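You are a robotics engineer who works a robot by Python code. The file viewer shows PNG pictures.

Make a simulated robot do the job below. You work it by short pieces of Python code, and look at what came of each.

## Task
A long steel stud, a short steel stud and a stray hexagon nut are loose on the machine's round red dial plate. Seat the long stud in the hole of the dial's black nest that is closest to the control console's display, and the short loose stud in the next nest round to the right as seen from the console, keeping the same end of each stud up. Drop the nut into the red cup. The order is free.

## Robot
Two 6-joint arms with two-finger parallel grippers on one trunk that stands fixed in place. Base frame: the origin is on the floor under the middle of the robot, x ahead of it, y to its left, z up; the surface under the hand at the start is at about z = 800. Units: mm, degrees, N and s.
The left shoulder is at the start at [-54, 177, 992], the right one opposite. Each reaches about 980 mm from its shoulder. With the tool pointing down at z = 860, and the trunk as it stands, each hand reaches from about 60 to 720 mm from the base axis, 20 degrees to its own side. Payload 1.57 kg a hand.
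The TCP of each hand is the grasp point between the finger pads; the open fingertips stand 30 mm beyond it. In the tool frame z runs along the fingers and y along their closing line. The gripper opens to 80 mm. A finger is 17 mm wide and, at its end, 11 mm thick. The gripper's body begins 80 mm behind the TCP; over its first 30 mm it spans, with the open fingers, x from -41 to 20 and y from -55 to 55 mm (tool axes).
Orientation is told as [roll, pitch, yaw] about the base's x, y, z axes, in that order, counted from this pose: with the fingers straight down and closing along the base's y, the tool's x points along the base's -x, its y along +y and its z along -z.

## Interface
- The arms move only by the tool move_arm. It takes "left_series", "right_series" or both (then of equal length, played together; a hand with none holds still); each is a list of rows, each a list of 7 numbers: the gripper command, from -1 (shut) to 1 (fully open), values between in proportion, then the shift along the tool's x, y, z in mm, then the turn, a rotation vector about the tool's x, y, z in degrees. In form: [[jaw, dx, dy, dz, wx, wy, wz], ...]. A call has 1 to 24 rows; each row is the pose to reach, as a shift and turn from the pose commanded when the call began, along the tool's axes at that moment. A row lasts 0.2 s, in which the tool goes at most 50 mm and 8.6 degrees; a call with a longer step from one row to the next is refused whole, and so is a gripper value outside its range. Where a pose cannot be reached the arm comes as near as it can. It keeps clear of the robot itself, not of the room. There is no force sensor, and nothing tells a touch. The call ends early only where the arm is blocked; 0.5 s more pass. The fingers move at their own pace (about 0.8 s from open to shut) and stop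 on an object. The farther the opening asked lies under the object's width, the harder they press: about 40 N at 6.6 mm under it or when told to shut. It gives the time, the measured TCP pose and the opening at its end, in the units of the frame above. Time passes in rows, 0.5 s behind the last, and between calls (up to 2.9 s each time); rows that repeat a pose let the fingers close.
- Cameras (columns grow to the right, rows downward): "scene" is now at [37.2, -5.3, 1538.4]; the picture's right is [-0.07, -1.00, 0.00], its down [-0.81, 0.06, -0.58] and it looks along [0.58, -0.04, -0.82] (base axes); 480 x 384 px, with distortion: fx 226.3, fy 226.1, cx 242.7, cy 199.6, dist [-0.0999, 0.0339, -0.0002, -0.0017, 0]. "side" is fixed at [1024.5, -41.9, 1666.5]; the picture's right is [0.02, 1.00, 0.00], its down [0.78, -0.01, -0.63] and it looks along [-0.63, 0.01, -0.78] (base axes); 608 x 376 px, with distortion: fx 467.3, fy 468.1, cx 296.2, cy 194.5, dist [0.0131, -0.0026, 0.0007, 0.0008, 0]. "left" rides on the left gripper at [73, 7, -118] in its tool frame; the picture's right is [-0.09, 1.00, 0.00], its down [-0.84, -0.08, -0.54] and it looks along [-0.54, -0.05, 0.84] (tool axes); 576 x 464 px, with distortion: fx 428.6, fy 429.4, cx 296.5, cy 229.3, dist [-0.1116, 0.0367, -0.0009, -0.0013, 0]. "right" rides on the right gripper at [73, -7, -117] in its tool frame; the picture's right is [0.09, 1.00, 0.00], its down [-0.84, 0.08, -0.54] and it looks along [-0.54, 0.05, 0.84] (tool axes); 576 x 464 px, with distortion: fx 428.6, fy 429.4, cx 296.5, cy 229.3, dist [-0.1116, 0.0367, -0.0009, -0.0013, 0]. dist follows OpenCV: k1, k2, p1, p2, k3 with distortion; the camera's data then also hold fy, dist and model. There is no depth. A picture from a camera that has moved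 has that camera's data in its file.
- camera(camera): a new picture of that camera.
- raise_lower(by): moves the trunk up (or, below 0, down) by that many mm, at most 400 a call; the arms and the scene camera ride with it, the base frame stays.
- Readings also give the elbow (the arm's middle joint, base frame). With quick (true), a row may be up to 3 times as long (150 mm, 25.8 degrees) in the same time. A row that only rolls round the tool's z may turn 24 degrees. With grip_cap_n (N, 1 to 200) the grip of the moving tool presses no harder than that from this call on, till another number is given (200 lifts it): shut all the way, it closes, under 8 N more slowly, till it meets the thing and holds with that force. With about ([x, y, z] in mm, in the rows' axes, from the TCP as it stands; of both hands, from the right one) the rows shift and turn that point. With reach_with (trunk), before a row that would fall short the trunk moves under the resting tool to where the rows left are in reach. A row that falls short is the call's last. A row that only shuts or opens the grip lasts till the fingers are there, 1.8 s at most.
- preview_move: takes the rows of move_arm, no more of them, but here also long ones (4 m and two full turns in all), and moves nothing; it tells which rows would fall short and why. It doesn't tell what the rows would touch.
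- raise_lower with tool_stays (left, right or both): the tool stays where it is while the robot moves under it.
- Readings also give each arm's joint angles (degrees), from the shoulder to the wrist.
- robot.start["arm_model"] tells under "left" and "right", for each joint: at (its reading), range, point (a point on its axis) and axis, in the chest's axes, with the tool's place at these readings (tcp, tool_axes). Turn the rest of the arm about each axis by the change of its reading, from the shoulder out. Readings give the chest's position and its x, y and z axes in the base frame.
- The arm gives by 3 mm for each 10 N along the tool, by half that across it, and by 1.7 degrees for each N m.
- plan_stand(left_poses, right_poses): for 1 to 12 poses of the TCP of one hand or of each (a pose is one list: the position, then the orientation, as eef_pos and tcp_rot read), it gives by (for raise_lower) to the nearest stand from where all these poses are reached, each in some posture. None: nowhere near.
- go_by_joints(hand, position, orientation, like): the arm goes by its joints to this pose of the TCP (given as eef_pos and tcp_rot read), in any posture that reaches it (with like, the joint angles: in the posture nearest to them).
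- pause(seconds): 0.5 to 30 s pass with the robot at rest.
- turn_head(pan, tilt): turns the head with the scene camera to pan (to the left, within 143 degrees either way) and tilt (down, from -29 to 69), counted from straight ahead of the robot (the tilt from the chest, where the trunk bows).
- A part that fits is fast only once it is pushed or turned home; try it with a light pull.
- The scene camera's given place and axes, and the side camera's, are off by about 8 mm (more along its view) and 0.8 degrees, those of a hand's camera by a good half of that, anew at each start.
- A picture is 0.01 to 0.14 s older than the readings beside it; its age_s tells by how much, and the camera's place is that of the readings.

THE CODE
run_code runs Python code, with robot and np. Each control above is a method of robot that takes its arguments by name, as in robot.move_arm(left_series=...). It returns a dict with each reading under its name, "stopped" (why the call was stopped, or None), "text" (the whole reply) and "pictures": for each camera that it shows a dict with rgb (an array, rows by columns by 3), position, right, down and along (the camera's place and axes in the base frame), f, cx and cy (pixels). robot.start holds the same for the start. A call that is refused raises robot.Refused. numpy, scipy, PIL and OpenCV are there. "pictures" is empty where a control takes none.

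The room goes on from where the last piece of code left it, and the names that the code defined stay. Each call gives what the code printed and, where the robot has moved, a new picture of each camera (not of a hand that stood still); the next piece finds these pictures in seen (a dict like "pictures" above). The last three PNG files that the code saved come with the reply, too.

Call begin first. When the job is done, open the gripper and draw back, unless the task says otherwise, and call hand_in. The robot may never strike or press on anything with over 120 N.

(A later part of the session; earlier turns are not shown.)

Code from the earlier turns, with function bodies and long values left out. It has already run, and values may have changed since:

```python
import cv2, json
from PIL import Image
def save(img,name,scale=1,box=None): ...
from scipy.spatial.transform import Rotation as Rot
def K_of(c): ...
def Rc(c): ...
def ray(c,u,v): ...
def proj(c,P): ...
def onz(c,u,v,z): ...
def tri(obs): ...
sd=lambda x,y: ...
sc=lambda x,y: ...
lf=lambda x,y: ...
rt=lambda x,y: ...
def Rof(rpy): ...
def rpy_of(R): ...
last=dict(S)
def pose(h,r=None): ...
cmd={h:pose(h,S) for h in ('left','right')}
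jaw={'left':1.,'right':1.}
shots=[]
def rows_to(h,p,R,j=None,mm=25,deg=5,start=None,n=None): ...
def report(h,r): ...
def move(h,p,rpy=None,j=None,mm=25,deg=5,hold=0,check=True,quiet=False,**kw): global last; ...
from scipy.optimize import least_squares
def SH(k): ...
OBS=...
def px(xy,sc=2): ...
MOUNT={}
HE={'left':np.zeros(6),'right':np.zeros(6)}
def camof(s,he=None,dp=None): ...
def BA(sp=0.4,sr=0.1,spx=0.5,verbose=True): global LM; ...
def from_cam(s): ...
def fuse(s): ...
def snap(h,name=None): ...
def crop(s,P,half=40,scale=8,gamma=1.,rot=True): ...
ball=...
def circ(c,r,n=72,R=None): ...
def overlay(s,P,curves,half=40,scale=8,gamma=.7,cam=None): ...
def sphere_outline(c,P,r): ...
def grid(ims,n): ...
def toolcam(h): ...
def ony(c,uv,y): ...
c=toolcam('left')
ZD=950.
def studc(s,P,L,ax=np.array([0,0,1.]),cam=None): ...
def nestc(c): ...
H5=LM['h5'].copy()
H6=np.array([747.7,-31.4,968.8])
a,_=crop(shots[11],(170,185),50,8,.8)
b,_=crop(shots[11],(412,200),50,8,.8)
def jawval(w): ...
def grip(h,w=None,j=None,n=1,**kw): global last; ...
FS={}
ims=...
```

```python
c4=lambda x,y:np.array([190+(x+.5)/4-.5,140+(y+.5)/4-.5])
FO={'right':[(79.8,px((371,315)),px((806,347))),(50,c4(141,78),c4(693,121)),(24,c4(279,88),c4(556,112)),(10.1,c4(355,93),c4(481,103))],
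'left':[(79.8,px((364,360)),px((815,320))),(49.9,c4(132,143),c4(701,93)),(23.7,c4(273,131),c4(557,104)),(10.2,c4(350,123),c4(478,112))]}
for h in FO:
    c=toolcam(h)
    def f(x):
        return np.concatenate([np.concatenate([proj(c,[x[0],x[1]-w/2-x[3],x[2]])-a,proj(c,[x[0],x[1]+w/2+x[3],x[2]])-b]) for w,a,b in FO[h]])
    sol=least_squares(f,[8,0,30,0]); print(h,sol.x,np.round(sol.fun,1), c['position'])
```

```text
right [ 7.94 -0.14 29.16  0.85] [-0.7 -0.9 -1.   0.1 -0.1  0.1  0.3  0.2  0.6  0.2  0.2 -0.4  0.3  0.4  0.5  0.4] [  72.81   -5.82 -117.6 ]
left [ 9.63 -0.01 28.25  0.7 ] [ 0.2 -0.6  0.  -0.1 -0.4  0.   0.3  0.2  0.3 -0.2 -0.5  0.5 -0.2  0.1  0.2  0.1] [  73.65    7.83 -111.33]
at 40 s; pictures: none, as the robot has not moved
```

```python
def BA(sp=0.6,sr=0.12,spx=0.3,verbose=True):
    global LM,FC
    keys=list(OBS); names=sorted({n for k in keys for n in OBS[k]})
    names=[n for n in names if sum(n in OBS[k] for k in keys)>=2]
    X0=[tri([(camof(SH(k)),*px(OBS[k][n])) for k in keys if n in OBS[k]])[0] for n in names]
    x0=np.concatenate([HE['left'],HE['right'],[8.3,29.5,.75],np.zeros(6*len(keys)),np.ravel(X0)])
    def f(x,det=False):
        he={'left':x[:6],'right':x[6:12]}; F=x[12:15]; D=x[15:15+6*len(keys)].reshape(-1,6); X=x[15+6*len(keys):].reshape(-1,3)
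        res=[x[:12]/np.array([3,3,3,.4,.4,.4]*2),(F-[8.3,29.7,.75])/[.5,.6,.3],(D/np.array([sp]*3+[sr]*3)).ravel()]; dd={}
        for h in FO:
            s=dict(SH(h[0].upper()+'0')); s['tp']=np.zeros(3); s['tR']=np.eye(3); c=camof(s,he[h],np.zeros(6))
            for w,a,b in FO[h]:
                res.append((proj(c,[[F[0],-w/2-F[2],F[1]],[F[0],w/2+F[2],F[1]]])-[a,b]).ravel()/.6)
        for i,k in enumerate(keys):
            s=SH(k); c=camof(s,he[s['hand']],D[i]); ns=[n for n in OBS[k] if n in names]
            e=np.atleast_2d(proj(c,X[[names.index(n) for n in ns]]))-np.array([px(OBS[k][n]) for n in ns])
            res.append(e.ravel()/spx); dd[k]=dict(zip(ns,e))
        return dd if det else np.concatenate(res)
    sol=least_squares(f,x0,loss='soft_l1',f_scale=2)
    x=sol.x; HE['left']=x[:6];HE['right']=x[6:12]; FC=x[12:15]
    D=x[15:15+6*len(keys)].reshape(-1,6); X=x[15+6*len(keys):].reshape(-1,3)
    LM=dict(zip(names,X)); dd=f(x,True)
    for i,k in enumerate(keys):
        SH(k)['dp']=D[i]
        e=np.array(list(dd[k].values()))
        if verbose: print(k,'dp',D[i],'rms %.2f'%np.sqrt((e**2).mean()),{n:v for n,v in dd[k].items() if np.abs(v).max()>1})
    print('HE',HE,'FC',FC)
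    if verbose: print(LM)
BA()
for h in FO:
    c=toolcam(h)
    def f(x):
        return np.concatenate([np.concatenate([proj(c,[x[0],x[1]-w/2-x[3],x[2]])-a,proj(c,[x[0],x[1]+w/2+x[3],x[2]])-b]) for w,a,b in FO[h]])
    sol=least_squares(f,[8,0,30,0]); print(h,sol.x)

def gray(s):
    if 'g' not in s: s['g']=cv2.cvtColor(s['rgb'],cv2.COLOR_RGB2GRAY).astype(np.float32)**.6
    return s['g']
def patch(s,P,rad,step,cam=None):
    c=cam or camof(s); t=np.arange(-rad,rad+1e-6,step); X,Y=np.meshgrid(t,t)
    uv=proj(c,np.stack([P[0]+X.ravel(),P[1]+Y.ravel(),np.full(X.size,P[2])],1)).reshape(*X.shape,2).astype(np.float32)
    H,W=s['rgb'].shape[:2]
    if uv[...,0].min()<0 or uv[...,1].min()<0 or uv[...,0].max()>W-1 or uv[...,1].max()>H-1: return None
    return cv2.remap(gray(s),uv[...,0],uv[...,1],cv2.INTER_CUBIC)
FLAT=dict(d1=7,d2=7,d3=7,d4=7,d5=7,d6=7,k1=6,k2=6,k3=6,n5a=4.4,n5b=4.4,n6a=4.4,n6b=4.4,n5p=3.4,n6p=3.4,n6q=3,h5=4.4,nut=6)
def match(s,n,search=3.,step=.2):
    P=LM[n]; c=camof(s); 
    if (P-c['position'])@c['along']<30: return None
    d=P-c['position']; d/=np.linalg.norm(d)
    cand=[]
    for k in OBS:
        if n in OBS[k] and SH(k) is not s:
            e=P-camof(SH(k))['position']; cand.append((np.degrees(np.arccos(d@e/np.linalg.norm(e)))+np.linalg.norm(e)/30,k))
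    big=patch(s,P,FLAT[n]+search,step)
    if big is None: return None
    out=[]
    for _,k in sorted(cand,key=lambda a:a[0])[:3]:
        T=patch(SH(k),P,FLAT[n],step)
        if T is None: continue
        m=cv2.matchTemplate(big,T,cv2.TM_CCOEFF_NORMED); _,mx,_,loc=cv2.minMaxLoc(m)
        if mx>.72 and 0<loc[0]<m.shape[1]-1 and 0<loc[1]<m.shape[0]-1:
            out.append((mx,np.array(loc)*step-search))
    if not out: return None
    w=np.array([1/(1.02-o[0]) for o in out]); off=(np.array([o[1] for o in out])*w[:,None]).sum(0)/w.sum()
    return proj(c,P+[off[0],off[1],0]),max(o[0] for o in out)
def locate(s,names=None,manual=None,verbose=True):
    for it,search in enumerate((4.,1.6)):
        ob={}
        for n in (names or FLAT):
            if n not in LM: continue
            m=match(s,n,search)
            if m is not None: ob[n]=m[0]
        if manual: ob.update(manual)
        if len(ob)<2: print('too few',list(ob)); return
        X=np.array([LM[n] for n in ob]); U=np.array(list(ob.values()))
        f=lambda d:np.concatenate([d/np.array([.7]*3+[.13]*3),(proj(camof(s,None,d),X)-U).ravel()/.3])
        sol=least_squares(f,np.zeros(6),loss='cauchy',f_scale=2.5); s['dp']=sol.x
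    e=proj(camof(s),X)-U; s['ob']=ob
    if verbose: print('dp',sol.x,'res',{n:round(float(np.linalg.norm(v)),2) for n,v in zip(ob,e)})
    return s['tp']+sol.x[:3],Rot.from_rotvec(sol.x[3:],degrees=True).as_matrix()@s['tR']
for k in (13,14,17,18): print(k,locate(shots[k])[0])
```

```text
L0 dp [-0.49  0.18  0.24  0.01  0.02  0.01] rms 0.19 {}
0 dp [ 0.23 -0.16 -0.23 -0.04  0.09 -0.01] rms 0.20 {}
1 dp [ 0.06 -0.57 -0.54 -0.    0.02 -0.04] rms 0.17 {}
2 dp [-0.02  0.46 -0.46 -0.11 -0.09  0.01] rms 0.20 {}
3 dp [ 0.17  0.14 -0.65 -0.02  0.09 -0.09] rms 0.21 {}
4 dp [-0.36 -0.65  0.15  0.07  0.02  0.01] rms 0.15 {}
5 dp [-0.29  0.06  0.09  0.07 -0.01  0.07] rms 0.21 {}
6 dp [-0.43  0.5   0.14  0.01 -0.08 -0.06] rms 0.25 {}
R0 dp [ 0.69  0.04 -0.24  0.15 -0.02 -0.04] rms 0.32 {}
7 dp [ 0.38  0.05  0.27 -0.06  0.01 -0.  ] rms 0.20 {}
8 dp [ 0.31 -0.15  0.26  0.03 -0.01 -0.02] rms 0.19 {}
9 dp [-0.02  0.2   0.26  0.   -0.04 -0.07] rms 0.18 {}
10 dp [-0.11  0.32  0.32  0.   -0.02 -0.02] rms 0.23 {}
11 dp [-0.36 -0.48  1.18  0.    0.02  0.06] rms 0.25 {}
12 dp [ 0.27 -0.02 -0.67 -0.05  0.02  0.02] rms 0.30 {}
HE {'left': array([-0.87,  1.22,  5.93,  0.15,  0.02,  0.35]), 'right': array([ 0.03,  1.56, -0.01, -0.31,  0.37,  0.4 ])} FC [ 8.55 29.5   0.82]
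{'A': array([663.18,  70.59, 970.75]), 'B': array([682.92,   1.63, 977.64]), 'ang': array([ 845.05, -133.57,  806.35]), 'bolt': array([ 559.76, -150.09,  798.89]), 'd1': array([754.36, 107.28, 948.51]), 'd2': array([734.32, 193.08, 948.86]), 'd3': array([799.04, 252.98, 948.91]), 'd4': array([884.6 , 227.36, 947.84]), 'd5': array([903.97, 143.92, 948.73]), 'd6': array([835.78,  85.24, 948.94]), 'h5': array([611.45, 128.51, 968.45]), 'k1': array([826.6 , 129.11, 964.23]), 'k2': array([773.89, 176.79, 964.17]), 'k3': array([810.41, 205.07, 964.09]), 'n5a': array([597.88, 110.89, 960.74]), 'n5b': array([602.67, 149.17, 960.98]), 'n5p': array([589.07, 132.42, 961.31]), 'n6a': array([725.78, -28.53, 960.81]), 'n6b': array([756.07, -52.05, 961.12]), 'n6c': array([760.75, -13.31, 961.36]), 'n6p': array([733.44, -48.78, 961.65]), 'n6q': array([764.8 , -16.61, 961.72]), 'n6s': array([732.21, -25.76, 968.03]), 'nut': array([680.26, 146.83, 956.67])}
right [ 8.41  0.01 29.73  0.85]
left [ 9.    0.04 28.6   0.7 ]
dp [ 0.18  0.24 -1.23 -0.04  0.06 -0.03] res {'d1': 0.09, 'd2': 0.02, 'd3': 0.14, 'k2': 0.02, 'k3': 0.16, 'n6a': 0.05, 'n6b': 0.17, 'n6p': 0.04, 'nut': 0.05}
13 [ 600.81  -59.92 1069.07]
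dp [ 0.15  0.19 -1.11 -0.06  0.08 -0.02] res {'d1': 0.11, 'd2': 0.09, 'd3': 0.12, 'd5': 0.02, 'k1': 0.1, 'k2': 0.07, 'k3': 0.15, 'n6a': 0.07, 'n6p': 0.05, 'nut': 0.1}
14 [ 600.79  -59.97 1069.2 ]
dp [-0.88  0.17 -0.19  0.03  0.09 -0.02] res {'d2': 0.24, 'd4': 0.47, 'k2': 0.07, 'k3': 0.14, 'n5b': 0.47, 'n6a': 0.27, 'n5p': 0.08, 'n6q': 0.16, 'h5': 0.89, 'nut': 0.28}
17 [ 539.08  270.16 1129.93]
dp [-0.88  0.23 -0.2   0.05  0.09 -0.  ] res {'d1': 0.15, 'd4': 0.31, 'd6': 0.17, 'k3': 0.04, 'n5b': 0.54, 'n6a': 0.3, 'n5p': 0.09, 'n6q': 0.14, 'h5': 0.72, 'nut': 0.27}
18 [ 539.12  270.22 1129.93]
at 40 s; pictures: none, as the robot has not moved
```

```python
r=move('right',(520,-230,1110),[0,-25,20],j=1,mm=35)
gB=np.array([2,0,25.]); RB=Rof([0,-25,-8]); CB=LM['B']-[0,0,4.3]
TB=CB-RB@gB; print(TB)
print(robot.plan_stand(left_poses=[list(TB)+[0,-25,-8],list(TB+[0,0,50])+[0,-25,-8]])['text'])
r=move('left',TB+[-20,0,70],RB,j=jawval(26),mm=30)
r=move('left',TB+[0,0,25],RB,mm=15,hold=3)
s=snap('left'); p,R=locate(s); print('true tcp',p,rpy_of(R),'collar in tool',R.T@(CB-p))
def padc(p,R,w):
    out=[]
    for sg in (-1,1):
        q=np.array([[8.5,0,5],[8.5,0,29.5],[-8,0,29.5],[-8,0,5]])+[0,sg*(w/2+.8),0]
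        out.append((q@R.T+p,(0,200,255)))
    return out
Image.fromarray(overlay(s,CB,studc(s,LM['B'],27.8)+padc(p,R,26),70,7)).save('a.png')
```

```text
right t=41.4 pos [ 519.7 -230.6 1108.1] rpy [  0.2 -25.3  19.7] w 80.1 err [-0.3 -0.6 -1.9] stop None q [11.1, 5.0, 0.0, 82.8, 16.2, 60.9, -35.7]
[674.25   2.85 996.84]
by: 0.0
left t=43.8 pos [ 652.9    3.6 1067.6] rpy [ -0.1 -24.7  -7.6] w 26.1 err [-1.35  0.75  0.76] stop None q [-15.7, 32.3, 0.0, 77.4, -6.2, 57.7, 9.6]
left t=45.2 pos [ 672.6    3.2 1021.7] rpy [ -0.1 -24.8  -7.7] w 26.1 err [-1.65  0.35 -0.14] stop None q [-15.1, 36.4, 0.0, 82.6, -5.7, 57.6, 8.8]
shot 21 left None
dp [ 0.87  0.23 -0.01 -0.04  0.01 -0.02] res {'d1': 0.03, 'd5': 0.04, 'd6': 0.08, 'k1': 0.07, 'n6q': 0.16}
true tcp [ 673.24    2.75 1021.49] [ -0.13 -24.8   -7.71] collar in tool [11.36  0.29 47.8 ]
at 45 s; pictures: scene, right, left, side, a.png
```

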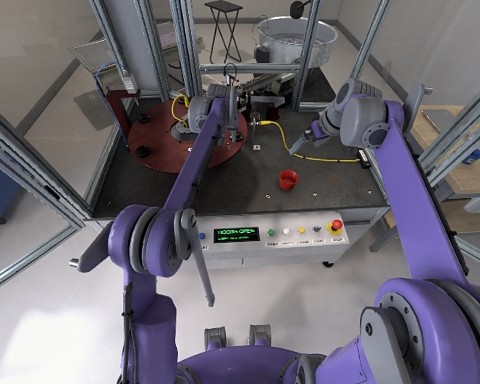

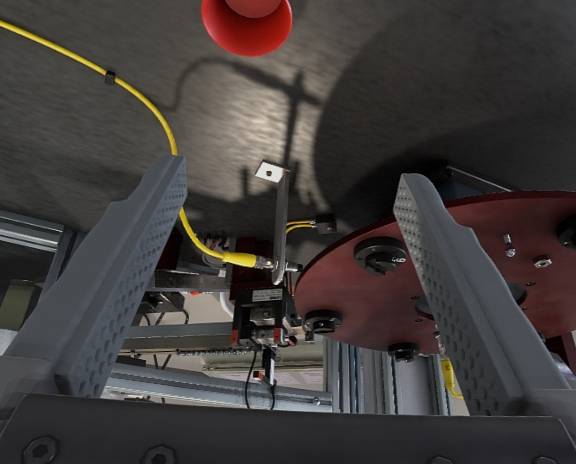

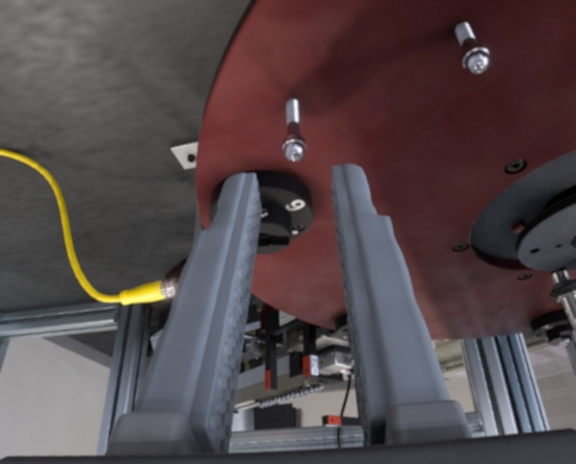

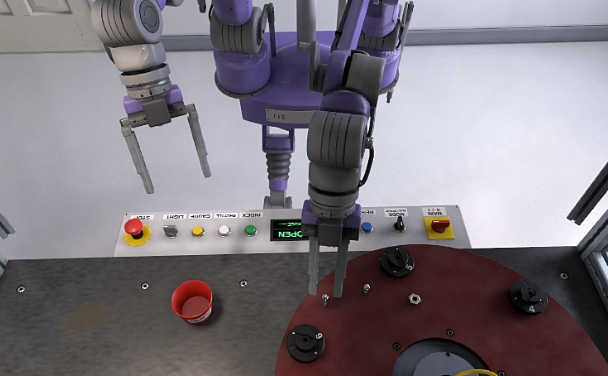

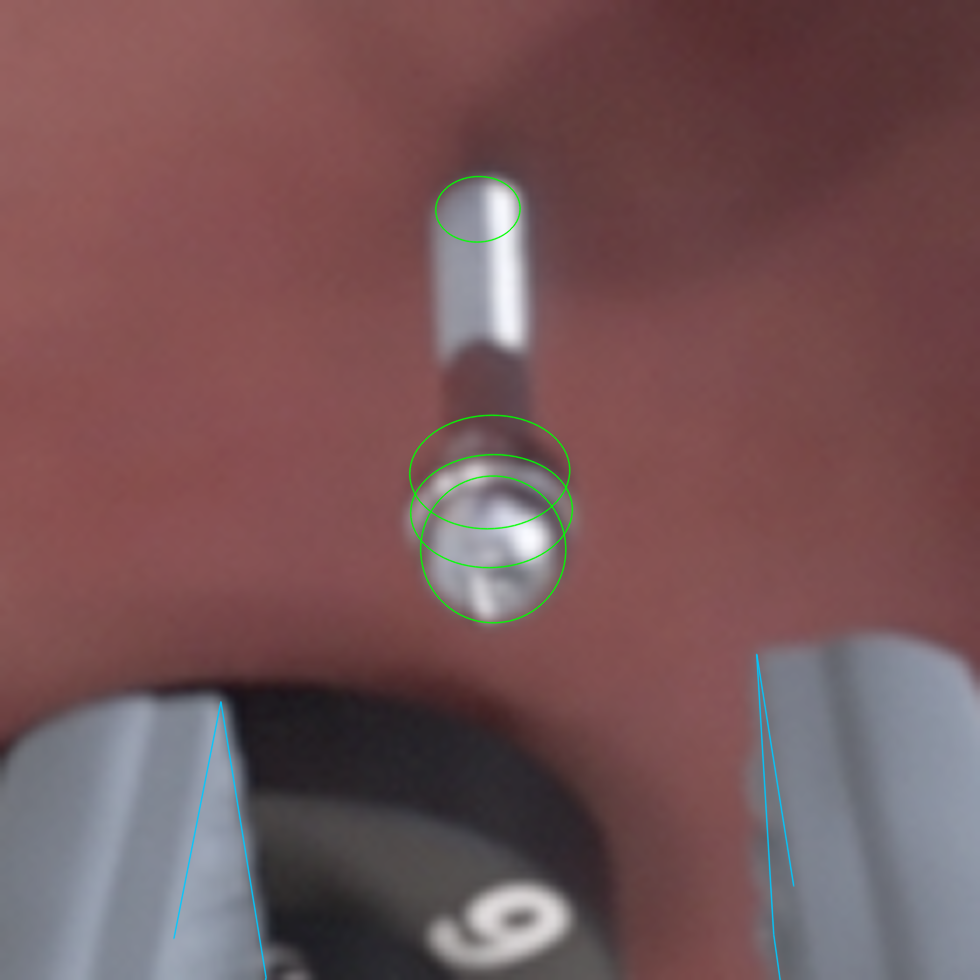

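```python
def nudge(h,d,hold=3,mm=6,**kw): return move(h,cmd[h][0]+np.array(d,float),None,mm=mm,hold=hold,**kw)
r=nudge('left',CB-R@gB-p)
s=snap('left'); p,R=locate(s); print('true tcp',p,rpy_of(R),'collar in tool',R.T@(CB-p))
Image.fromarray(overlay(s,CB,studc(s,LM['B'],27.8)+padc(p,R,26),60,8)).save('a.png')
```

```text
left t=46.9 pos [674.1   2.5 997.3] rpy [ -0.1 -24.8  -7.7] w 26.1 err [-1.24 -0.44  0.08] stop None q [-15.0, 37.0, 0.0, 86.6, -5.7, 57.6, 8.7]
shot 22 left None
dp [ 0.29 -0.2  -0.12 -0.02  0.05  0.03] res {'d1': 0.07, 'd5': 0.17, 'd6': 0.22, 'k1': 0.29, 'n6q': 0.04}
true tcp [674.81   2.16 996.85] [ -0.14 -24.77  -7.64] collar in tool [ 2.5   0.61 24.75]
at 47 s; pictures: scene, left, side, a.png
```

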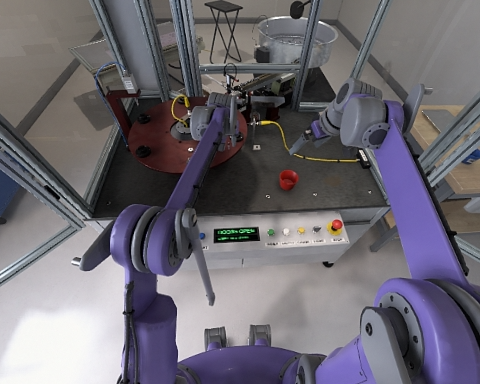

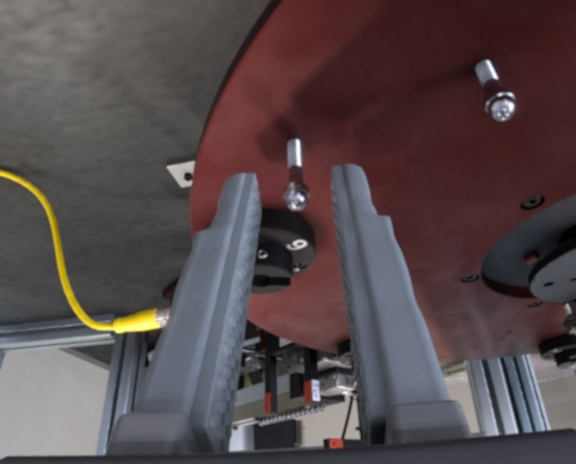

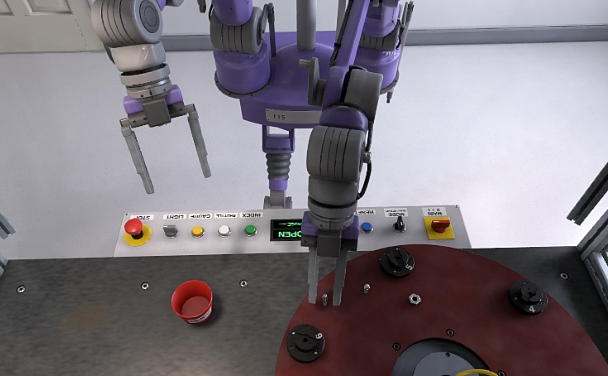

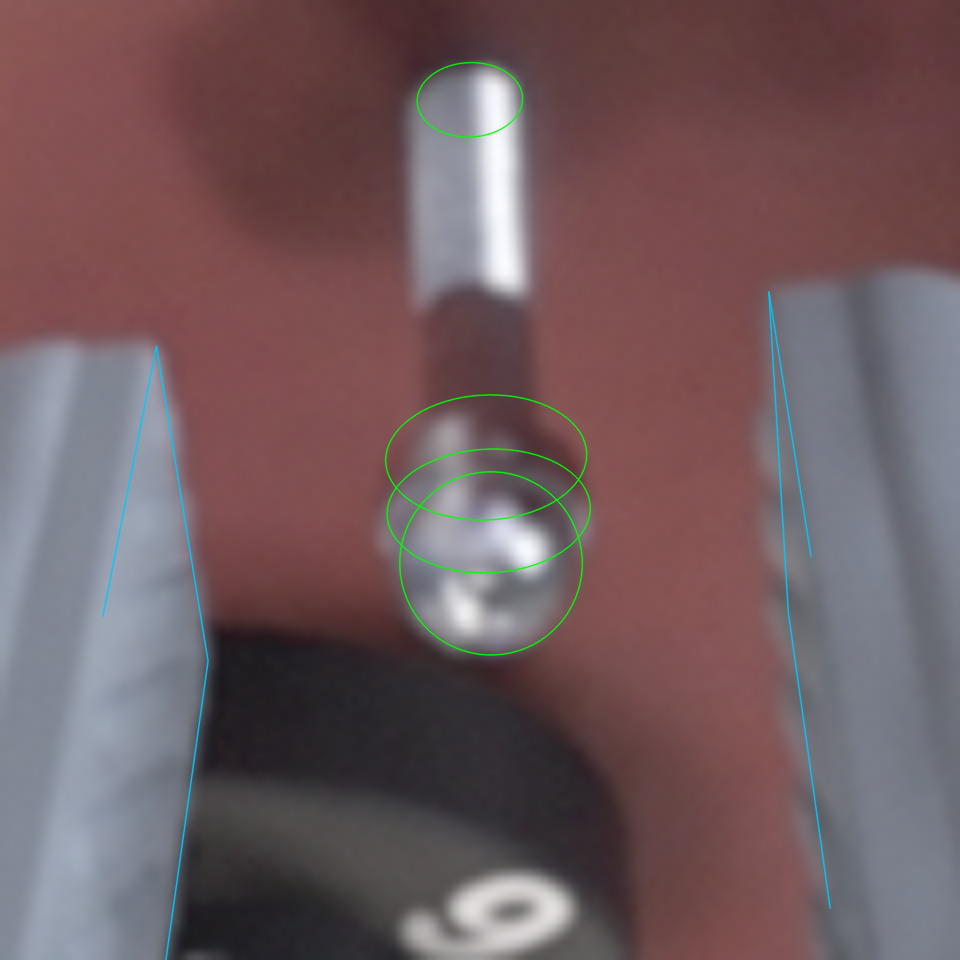

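```python
r=nudge('left',R@np.array([0,.45,0]),j=jawval(15))
s=snap('left'); p,R=locate(s); print('true tcp',p,rpy_of(R),'collar in tool',R.T@(CB-p))
Image.fromarray(overlay(s,CB,studc(s,LM['B'],27.8)+padc(p,R,r['left_gripper_width']),60,8)).save('a.png')
```

```text
left t=48.1 pos [675.5   3.  995.9] rpy [ -0.1 -24.9  -8.3] w 15.0 err [ 0.1  -0.39 -1.32] stop None q [-14.8, 37.0, 0.0, 86.6, -5.3, 57.5, 7.9]
shot 23 left None
dp [ 0.34 -0.03  0.44 -0.09  0.04  0.  ] res {'d1': 0.14, 'd5': 0.12, 'd6': 0.18, 'k1': 0.39, 'n6q': 0.17}
true tcp [675.05   3.33 996.77] [ -0.21 -24.83  -8.15] collar in tool [ 2.56 -0.48 24.63]
at 48 s; pictures: scene, left, side, a.png
```

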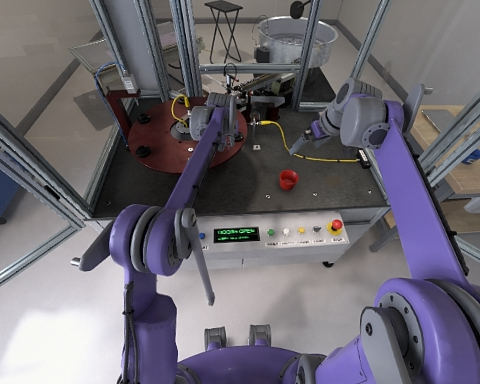

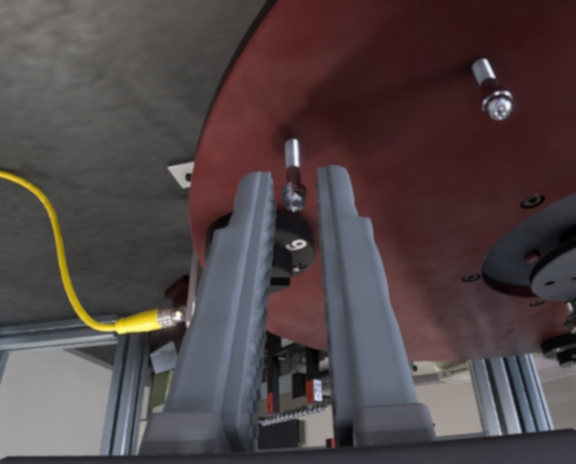

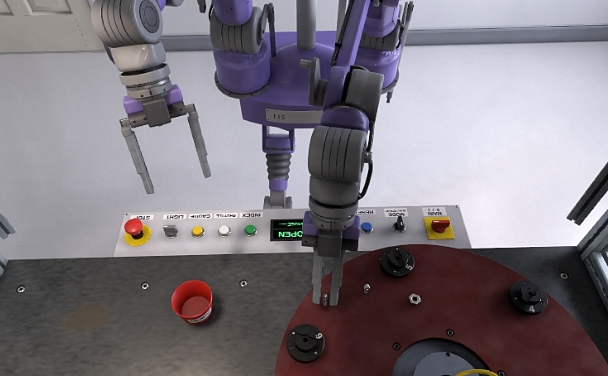

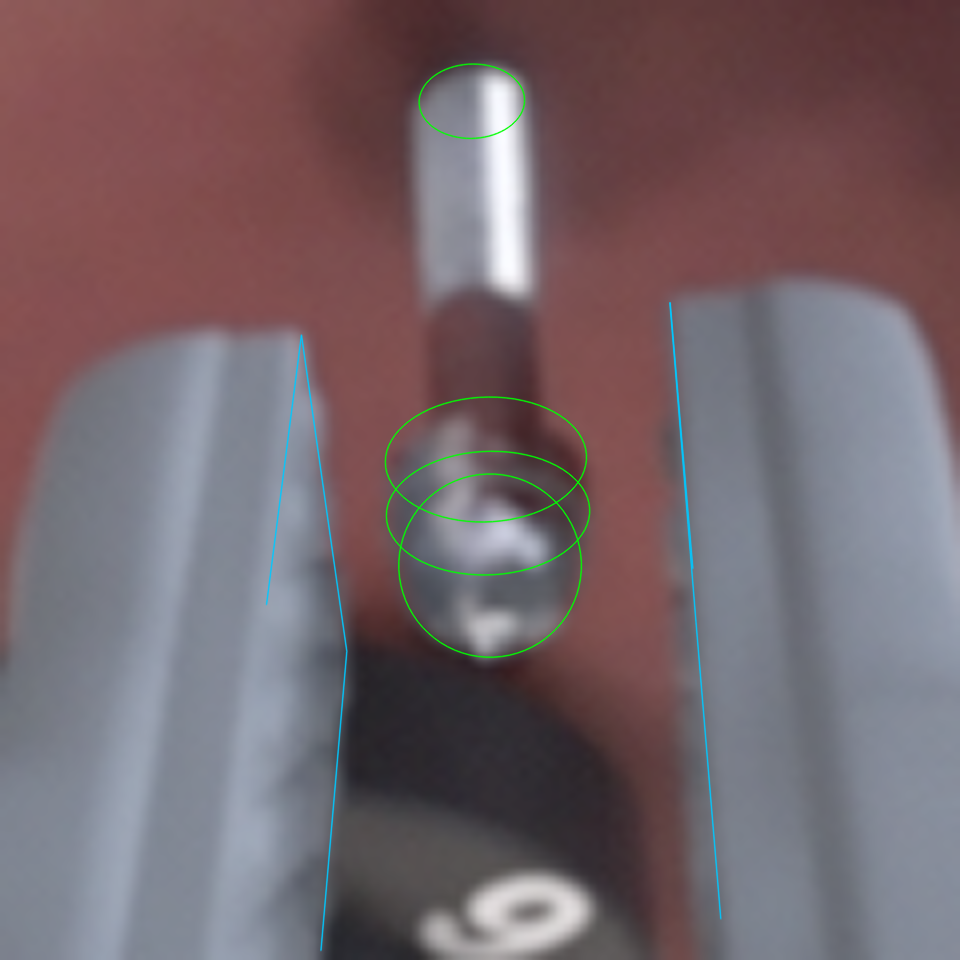

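```python
def look(h,names=None):
    s=snap(h); p,R=locate(s,names); print('true tcp',p,rpy_of(R),'vs cmd',p-cmd[h][0]); return s,p,R
r=nudge('left',R@np.array([0,-.15,0]))
s,p,R=look('left'); print('collar in tool',R.T@(CB-p))
```

```text
left t=49.0 pos [675.5   3.  995.9] rpy [ -0.1 -24.9  -8.3] w 15.0 err [ 0.12 -0.24 -1.32] stop None q [-14.8, 37.0, 0.0, 86.6, -5.3, 57.5, 7.9]
shot 24 left None
dp [ 0.38 -0.16  0.4  -0.08  0.03  0.02] res {'d1': 0.05, 'd5': 0.13, 'd6': 0.23, 'k1': 0.27, 'n6q': 0.13}
true tcp [675.1    3.2  996.72] [ -0.19 -24.83  -8.14] vs cmd [-0.29 -0.04 -0.5 ]
collar in tool [ 2.59 -0.37 24.57]
at 49 s; pictures: scene, side
```

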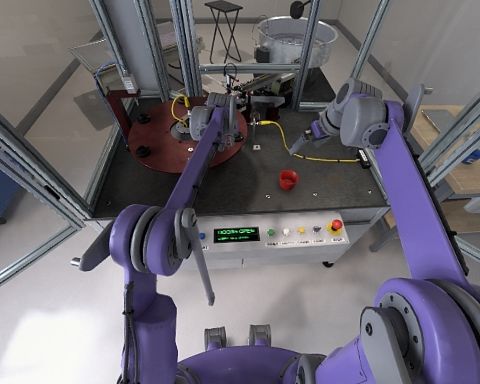

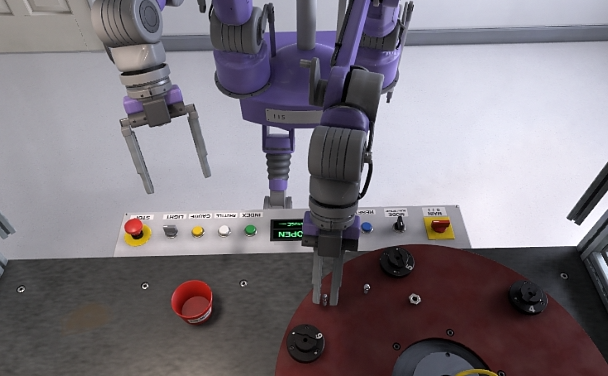

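```python
r=nudge('left',R@np.array([0,-.3,0]))
s,p,R=look('left'); off=R.T@(CB-p); print('collar in tool',off)
pre=(s,p,R)
if abs(off[1])<.45:
    r=grip('left',j=-1,n=1,grip_cap_n=6)
    r=grip('left',j=-1,n=3,grip_cap_n=6)
    s,p,R=look('left'); print('collar in tool',R.T@(CB-p))
    Image.fromarray(overlay(s,CB,studc(s,LM['B'],27.8)+padc(p,R,r['left_gripper_width']),60,8)).save('a.png')
```

```text
left t=49.9 pos [674.2   2.1 996.1] rpy [ -0.1 -24.9  -8.3] w 15.0 err [-1.14 -0.84 -1.12] stop None q [-14.9, 37.0, 0.0, 86.6, -5.4, 57.5, 8.0]
shot 25 left None
dp [-0.19  0.29  0.29 -0.07  0.08  0.08] res {'d1': 0.15, 'd5': 0.11, 'd6': 0.19, 'k1': 0.28, 'n6q': 0.17}
true tcp [674.87   2.15 996.76] [ -0.15 -24.83  -8.16] vs cmd [-0.47 -0.79 -0.46]
collar in tool [ 2.54  0.69 24.63]
at 50 s; pictures: scene, side
```

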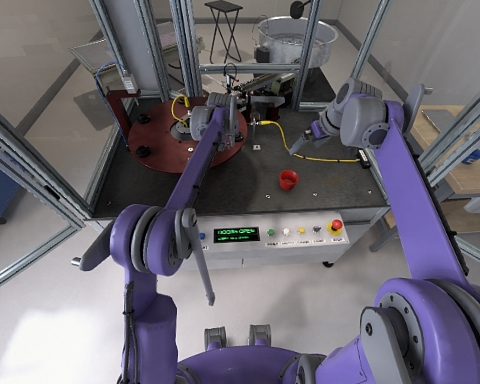

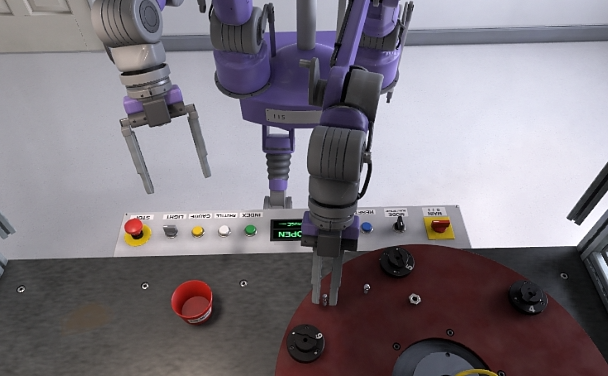

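```python
r=nudge('left',R@np.array([0,-.9,0]),hold=1)
r=nudge('left',R@np.array([0,.85,0]))
s,p,R=look('left'); off=R.T@(CB-p); print('collar in tool',off)
pre=(s,p,R)
if abs(off[1])<.35:
    r=grip('left',j=-1,n=1,grip_cap_n=6)
    r=grip('left',j=-1,n=3,grip_cap_n=6)
    s,p,R=look('left'); print('collar in tool',R.T@(CB-p))
Image.fromarray(overlay(s,CB,studc(s,LM['B'],27.8)+padc(p,R,r['left_gripper_width']),60,8)).save('a.png')
```

```text
left t=50.4 pos [674.2   2.2 996.1] rpy [ -0.1 -24.9  -8.3] w 15.0 err [-1.01  0.15 -1.12] stop None q [-14.9, 37.0, 0.0, 86.6, -5.4, 57.5, 8.0]
left t=51.3 pos [674.2   2.2 996.1] rpy [ -0.1 -24.9  -8.3] w 15.0 err [-1.13 -0.69 -1.12] stop None q [-14.9, 37.0, 0.0, 86.6, -5.4, 57.5, 8.0]
shot 26 left None
dp [-0.11  0.22  0.2  -0.06  0.07  0.09] res {'d1': 0.09, 'd5': 0.12, 'd6': 0.22, 'k1': 0.22, 'n6q': 0.14}
true tcp [674.95   2.13 996.67] [ -0.14 -24.84  -8.15] vs cmd [-0.38 -0.76 -0.55]
collar in tool [ 2.58  0.69 24.52]
at 51 s; pictures: scene, side, a.png
```

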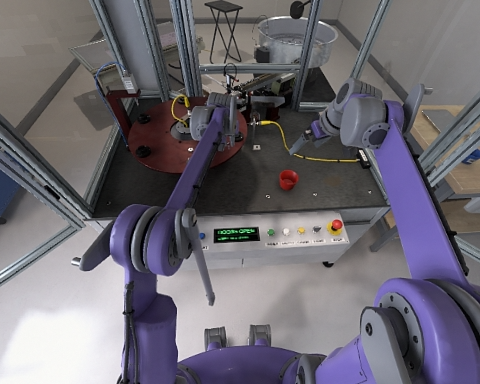

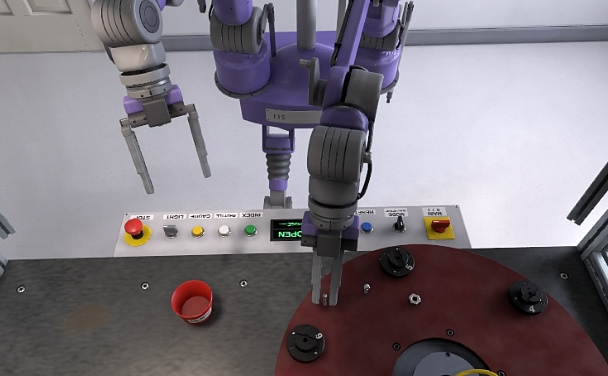

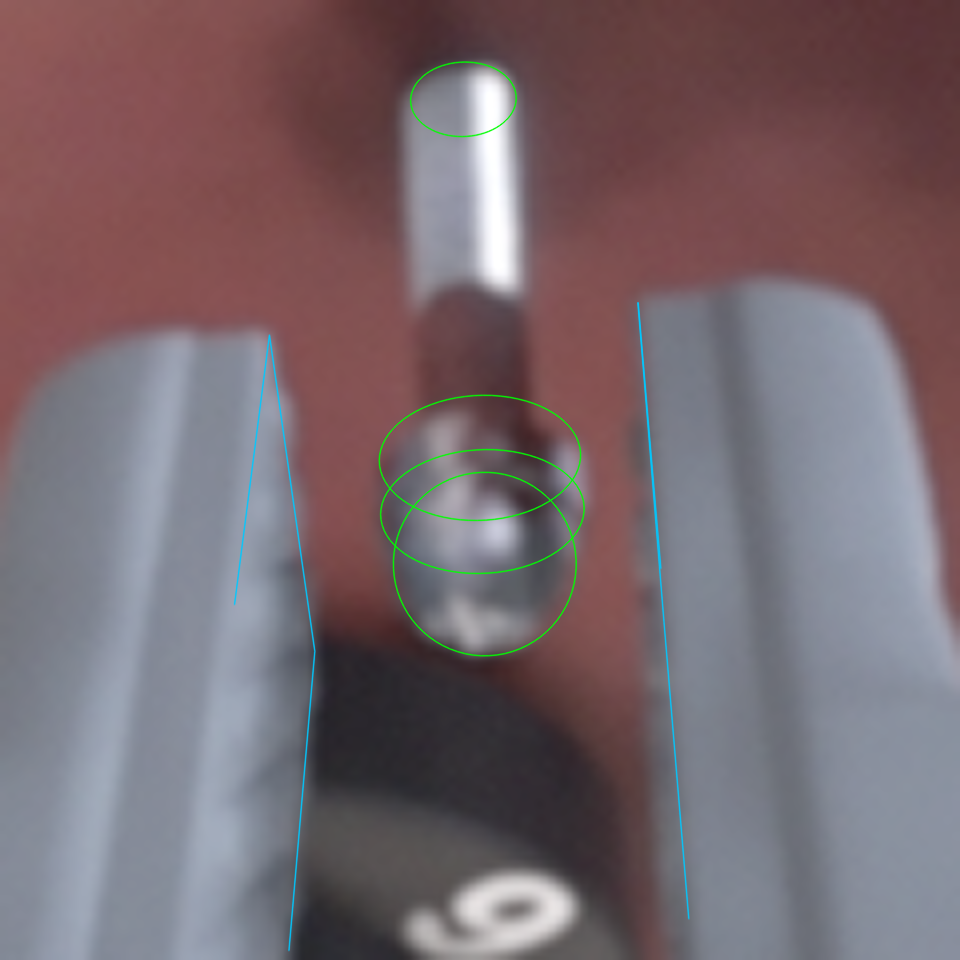

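```python
def wnudge(h,dx,dy,lever=245.,hold=3,**kw):
    # move the point `lever` mm from the wrist centre by (dx,dy) in tool axes, turning about the wrist centre
    p0,Ra=cmd[h]; W=p0-Ra[:,2]*220
    Rn=Ra@Rot.from_rotvec([-dy/lever,dx/lever,0]).as_matrix()
    return move(h,W+Rn[:,2]*220,Rn,hold=hold,**kw)
r=wnudge('left',0,.6)
s,p,R=look('left'); off=R.T@(CB-p); print('collar in tool',off)
```

```text
left t=52.2 pos [674.2   3.2 997.1] rpy [ -0.1 -24.9  -8.3] w 15.0 err [-1.21 -0.23 -0.12] stop None q [-14.8, 37.0, 0.0, 86.6, -5.3, 57.5, 7.9]
shot 27 left None
dp [ 0.23  0.06 -0.02 -0.08  0.05  0.03] res {'d1': 0.05, 'd5': 0.08, 'd6': 0.23, 'k1': 0.28, 'n6q': 0.11}
true tcp [675.03   3.25 996.84] [ -0.19 -24.8   -8.14] vs cmd [-0.37 -0.18 -0.38]
collar in tool [ 2.57 -0.41 24.71]
at 52 s; pictures: scene, side
```

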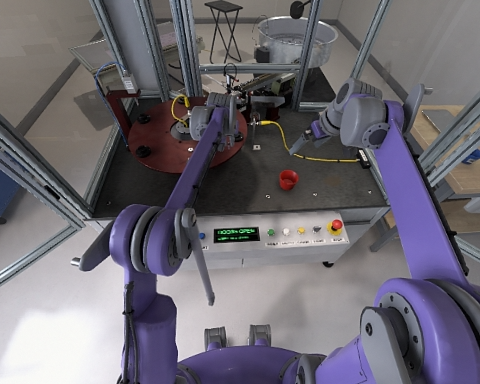

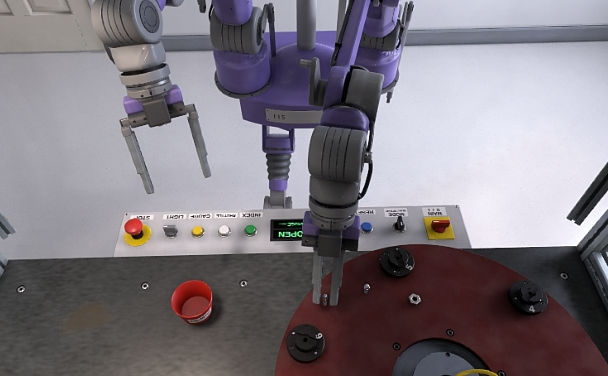

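```python
pre=(s,p,R)
r=grip('left',j=-1,n=1,grip_cap_n=6)
r=grip('left',j=-1,n=3,grip_cap_n=6)
s,p,R=look('left'); print('collar in tool',R.T@(CB-p))
a=overlay(s,CB,studc(s,LM['B'],27.8),50,8)
r=grip('left',j=-1,n=4,grip_cap_n=20)
s,p,R=look('left'); print('collar in tool',R.T@(CB-p))
b=overlay(s,CB,studc(s,LM['B'],27.8),50,8)
Image.fromarray(np.hstack([a,b])).save('a.png')
```

```text
left t=53.2 pos [674.2   3.1 997.2] rpy [  0.  -24.8  -7.9] w 7.7 err [-1.21 -0.33 -0.02] stop None q [-14.9, 37.0, 0.0, 86.6, -5.5, 57.5, 8.3]
left t=53.9 pos [674.2   3.1 997.2] rpy [  0.  -24.8  -7.9] w 7.7 err [-1.21 -0.33 -0.02] stop None q [-14.9, 37.0, 0.0, 86.6, -5.5, 57.5, 8.3]
shot 28 left None
dp [ 0.11 -0.11 -0.31 -0.11  0.02 -0.01] res {'d1': 0.15, 'd5': 0.07, 'd6': 0.25, 'k1': 0.3, 'n6p': 0.01, 'n6q': 0.08}
true tcp [674.99   3.04 996.92] [ -0.14 -24.77  -7.87] vs cmd [-0.41 -0.38 -0.3 ]
collar in tool [ 2.58 -0.25 24.78]
left t=54.8 pos [674.2   3.1 997.2] rpy [  0.  -24.8  -7.9] w 7.7 err [-1.21 -0.33 -0.02] stop None q [-14.9, 37.0, 0.0, 86.6, -5.5, 57.5, 8.3]
shot 29 left None
dp [ 0.14 -0.12 -0.37 -0.1   0.02 -0.  ] res {'d1': 0.14, 'd5': 0.09, 'd6': 0.27, 'k1': 0.28, 'n6p': 0.07, 'n6q': 0.11}
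true tcp [675.02   3.04 996.86] [ -0.12 -24.77  -7.87] vs cmd [-0.39 -0.39 -0.36]
collar in tool [ 2.57 -0.26 24.72]
at 55 s; pictures: scene, left, side, a.png
```

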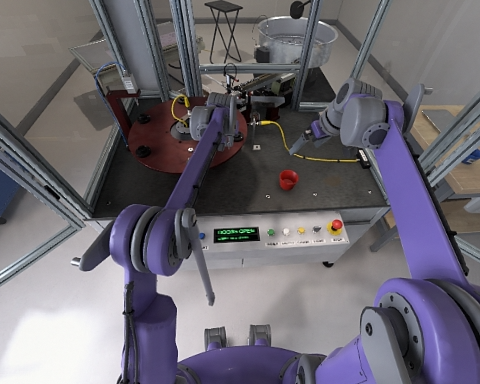

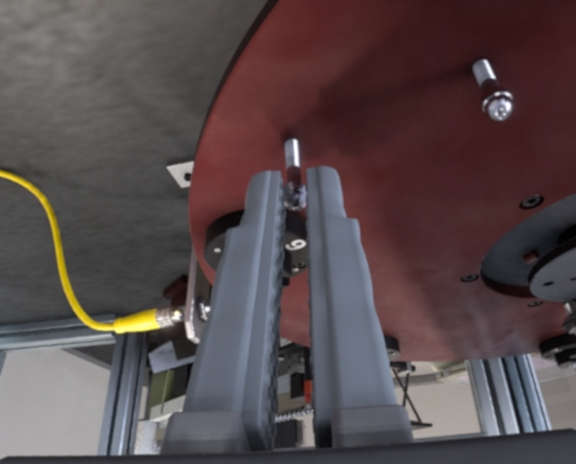

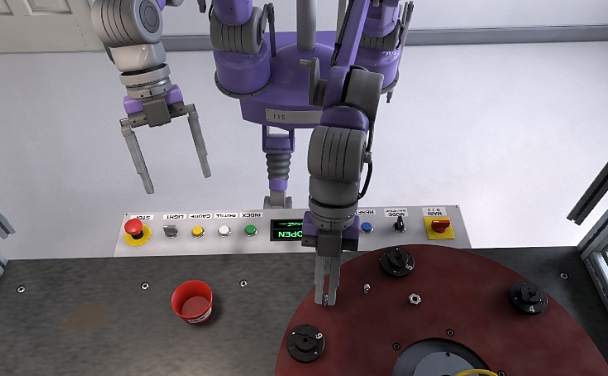

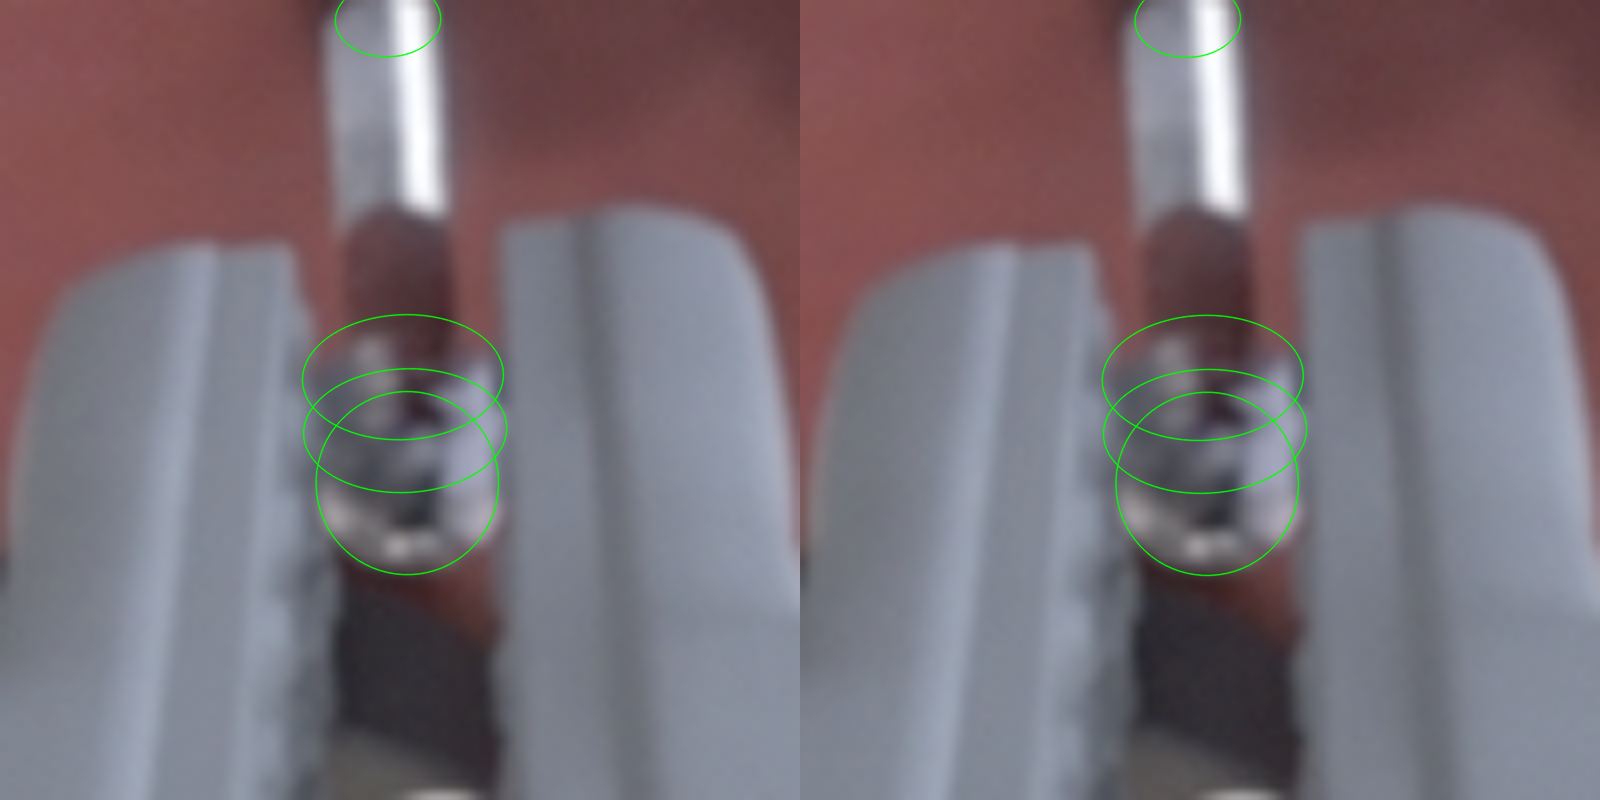

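```python
held=(s,p,R)
ballT=R.T@(LM['B']-p); tipT=R.T@(LM['B']-[0,0,27.8]-p); print(ballT,tipT)
r=nudge('left',[0,0,8],mm=4,hold=0)
r=nudge('left',[0,0,37],mm=12,hold=2)
s,p,R=look('left')
def heldc(s,p,R,ballT,tipT,cam=None):
    b=p+R@ballT; t=p+R@tipT; L=np.linalg.norm(b-t); return studc(s,b,L,(b-t)/L,cam)
a=overlay(held[0],(293,172),heldc(*held,ballT,tipT),50,8)
b=overlay(s,(293,172),heldc(s,p,R,ballT,tipT),50,8)
Image.fromarray(np.hstack([a,b])).save('a.png')
```

```text
[ 0.77 -0.27 20.81] [12.42 -0.22 46.05]
left t=55.7 pos [ 673.9    4.  1005.5] rpy [  0.  -24.8  -7.9] w 7.7 err [-1.51  0.57  0.28] stop None q [-14.9, 36.9, 0.0, 85.2, -5.5, 57.6, 8.4]
left t=56.9 pos [ 674.6    3.5 1041.9] rpy [ -0.1 -24.7  -7.8] w 7.7 err [-0.81  0.07 -0.32] stop None q [-15.0, 36.9, 0.0, 78.5, -5.6, 57.6, 8.5]
shot 30 left None
dp [ 0.04  0.39 -0.71 -0.02  0.04 -0.05] res {'d1': 0.04, 'd5': 0.06, 'd6': 0.09, 'k1': 0.05, 'n6a': 0.32, 'n6p': 0.27}
true tcp [ 675.03    3.16 1041.83] [ -0.07 -24.69  -7.92] vs cmd [-0.37 -0.27 -0.39]
at 57 s; pictures: scene, left, side, a.png
```

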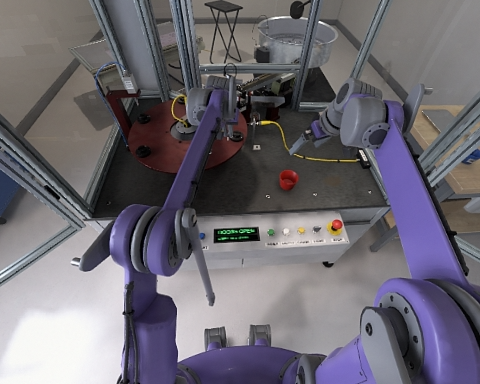

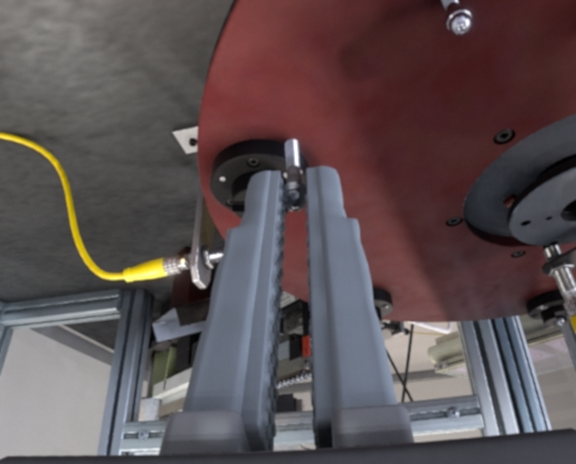

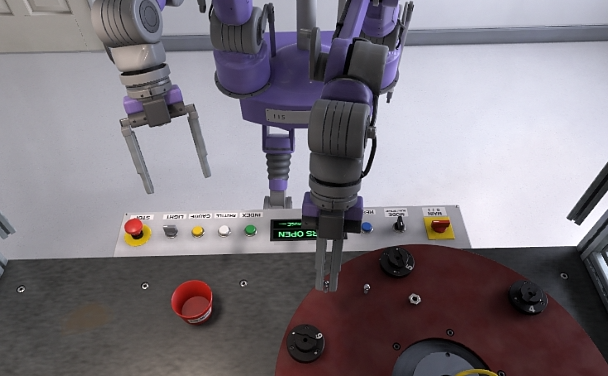

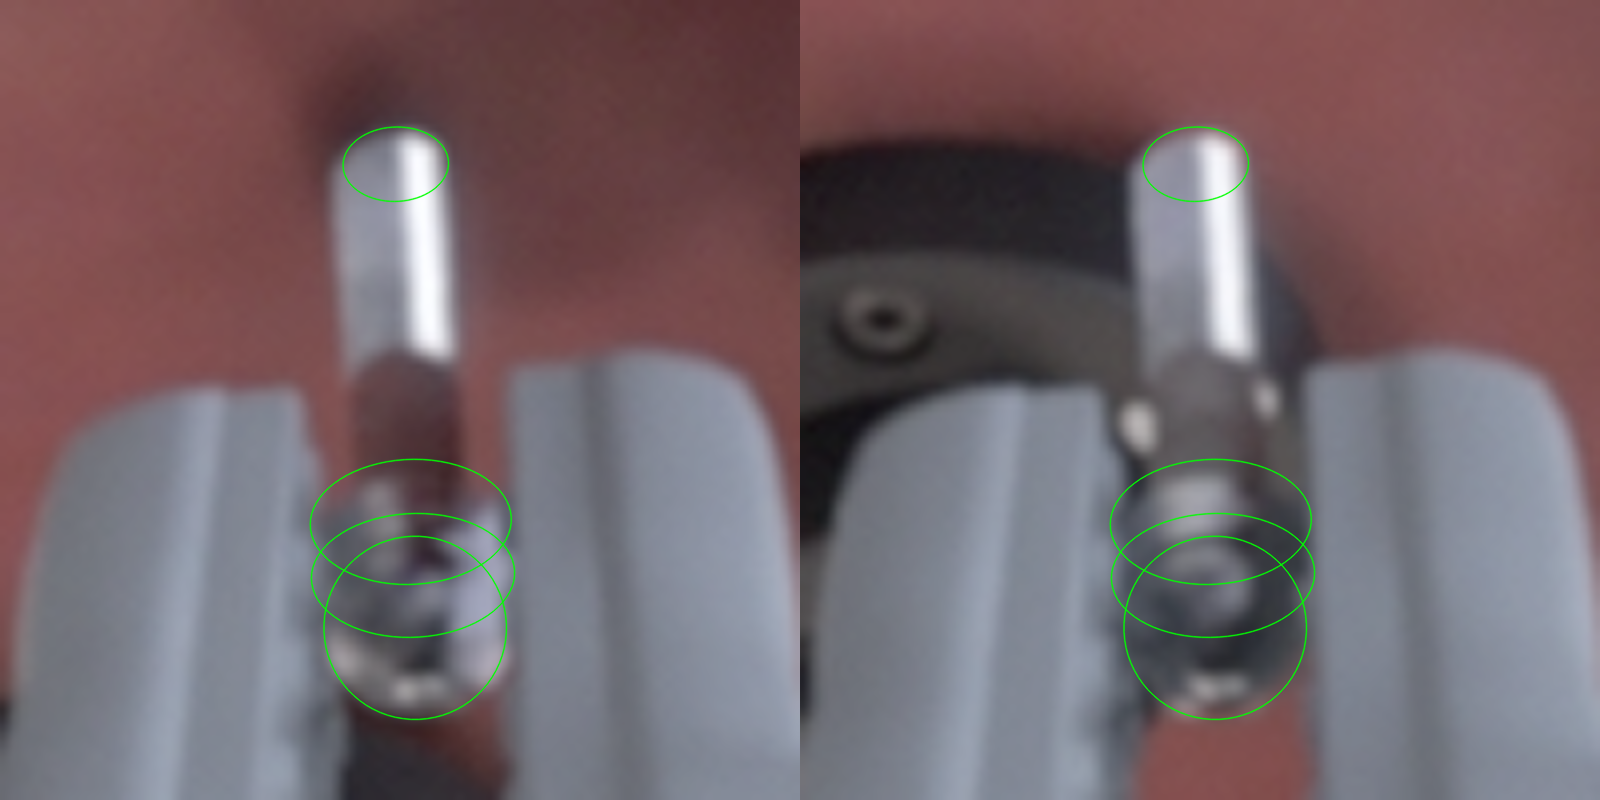

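```python
tipT=tipT+[0,-.2,0]; ballT=ballT+[0,.2,0]
H5=LM['h5'].copy()
def nestc(c):
    x,y=c[:2]; return [circ((x,y,960.8),28),circ((x,y,974.1),16.7),(circ((x,y,974.1),7),(255,255,0)),(circ((x,y,968.5),3.1),(255,0,0))]
tip=p+R@tipT; print(tip)
r=nudge('left',[H5[0]-tip[0],H5[1]-tip[1],0],mm=20,hold=0)
r=nudge('left',[0,0,989-tip[2]],mm=5,hold=3)
s,p,R=look('left'); tip=p+R@tipT; print('tip-hole',tip-H5)
Image.fromarray(overlay(s,(293,140),heldc(s,p,R,ballT,tipT)+nestc(H5),80,6)).save('a.png')
for pos,rpy in [((585,10,1020),(0,-45,70)),((590,20,1020),(0,-50,65)),((570,10,1020),(0,-50,60)),((600,0,1030),(0,-45,80))]:
    Rr=Rof(rpy); print(pos,rpy,robot.plan_stand(right_poses=[list(pos)+list(rpy)])['text'],'cam',pos+Rr@MOUNT['right'][0],'tips',pos+Rr@[0,51,30],pos+Rr@[0,-51,30])
```

```text
[682.85   1.6  994.8 ]
left t=59.0 pos [ 602.5  129.4 1041.8] rpy [ -0.2 -24.9  -8. ] w 7.9 err [-1.51 -0.94 -0.42] stop None q [-3.6, 18.5, 0.0, 89.9, 1.8, 57.0, -5.1]
left t=60.1 pos [ 604.   130.3 1035.1] rpy [ -0.1 -24.9  -8. ] w 7.9 err [-0.01 -0.04 -1.32] stop None q [-3.6, 18.6, 0.0, 90.9, 1.8, 57.1, -5.1]
shot 31 left None
dp [-1.06  0.26  0.11 -0.06  0.04  0.01] res {'d2': 0.07, 'd3': 0.31, 'd4': 0.5, 'k2': 0.14, 'k3': 0.16, 'n5a': 0.43, 'n5b': 0.29, 'n6a': 0.17, 'n5p': 0.21, 'n6p': 0.09, 'n6q': 0.23, 'h5': 0.49, 'nut': 0.39}
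true tcp [ 603.39  130.43 1035.33] [ -0.17 -24.89  -7.88] vs cmd [-0.62  0.09 -1.09]
tip-hole [-0.1   0.26 19.88]
(585, 10, 1020) (0, -45, 70) by: 0.0 cam [ 545.55 -118.84 1050.9 ] tips [544.33  47.38 998.79] [640.18  12.49 998.79]
(590, 20, 1020) (0, -50, 65) by: 0.0 cam [ 538.55 -106.89 1039.06] tips [ 553.49   62.38 1000.72] [ 645.93   19.27 1000.72]
(570, 10, 1020) (0, -50, 60) by: 0.0 cam [ 507.69 -111.92 1039.06] tips [ 537.32   55.4  1000.72] [ 625.66    4.4  1000.72]
(600, 0, 1030) (0, -45, 80) by: 0.0 cam [ 583.53 -133.73 1060.9 ] tips [ 553.46   29.75 1008.79] [ 653.91   12.03 1008.79]
at 60 s; pictures: scene, left, side, a.png
```

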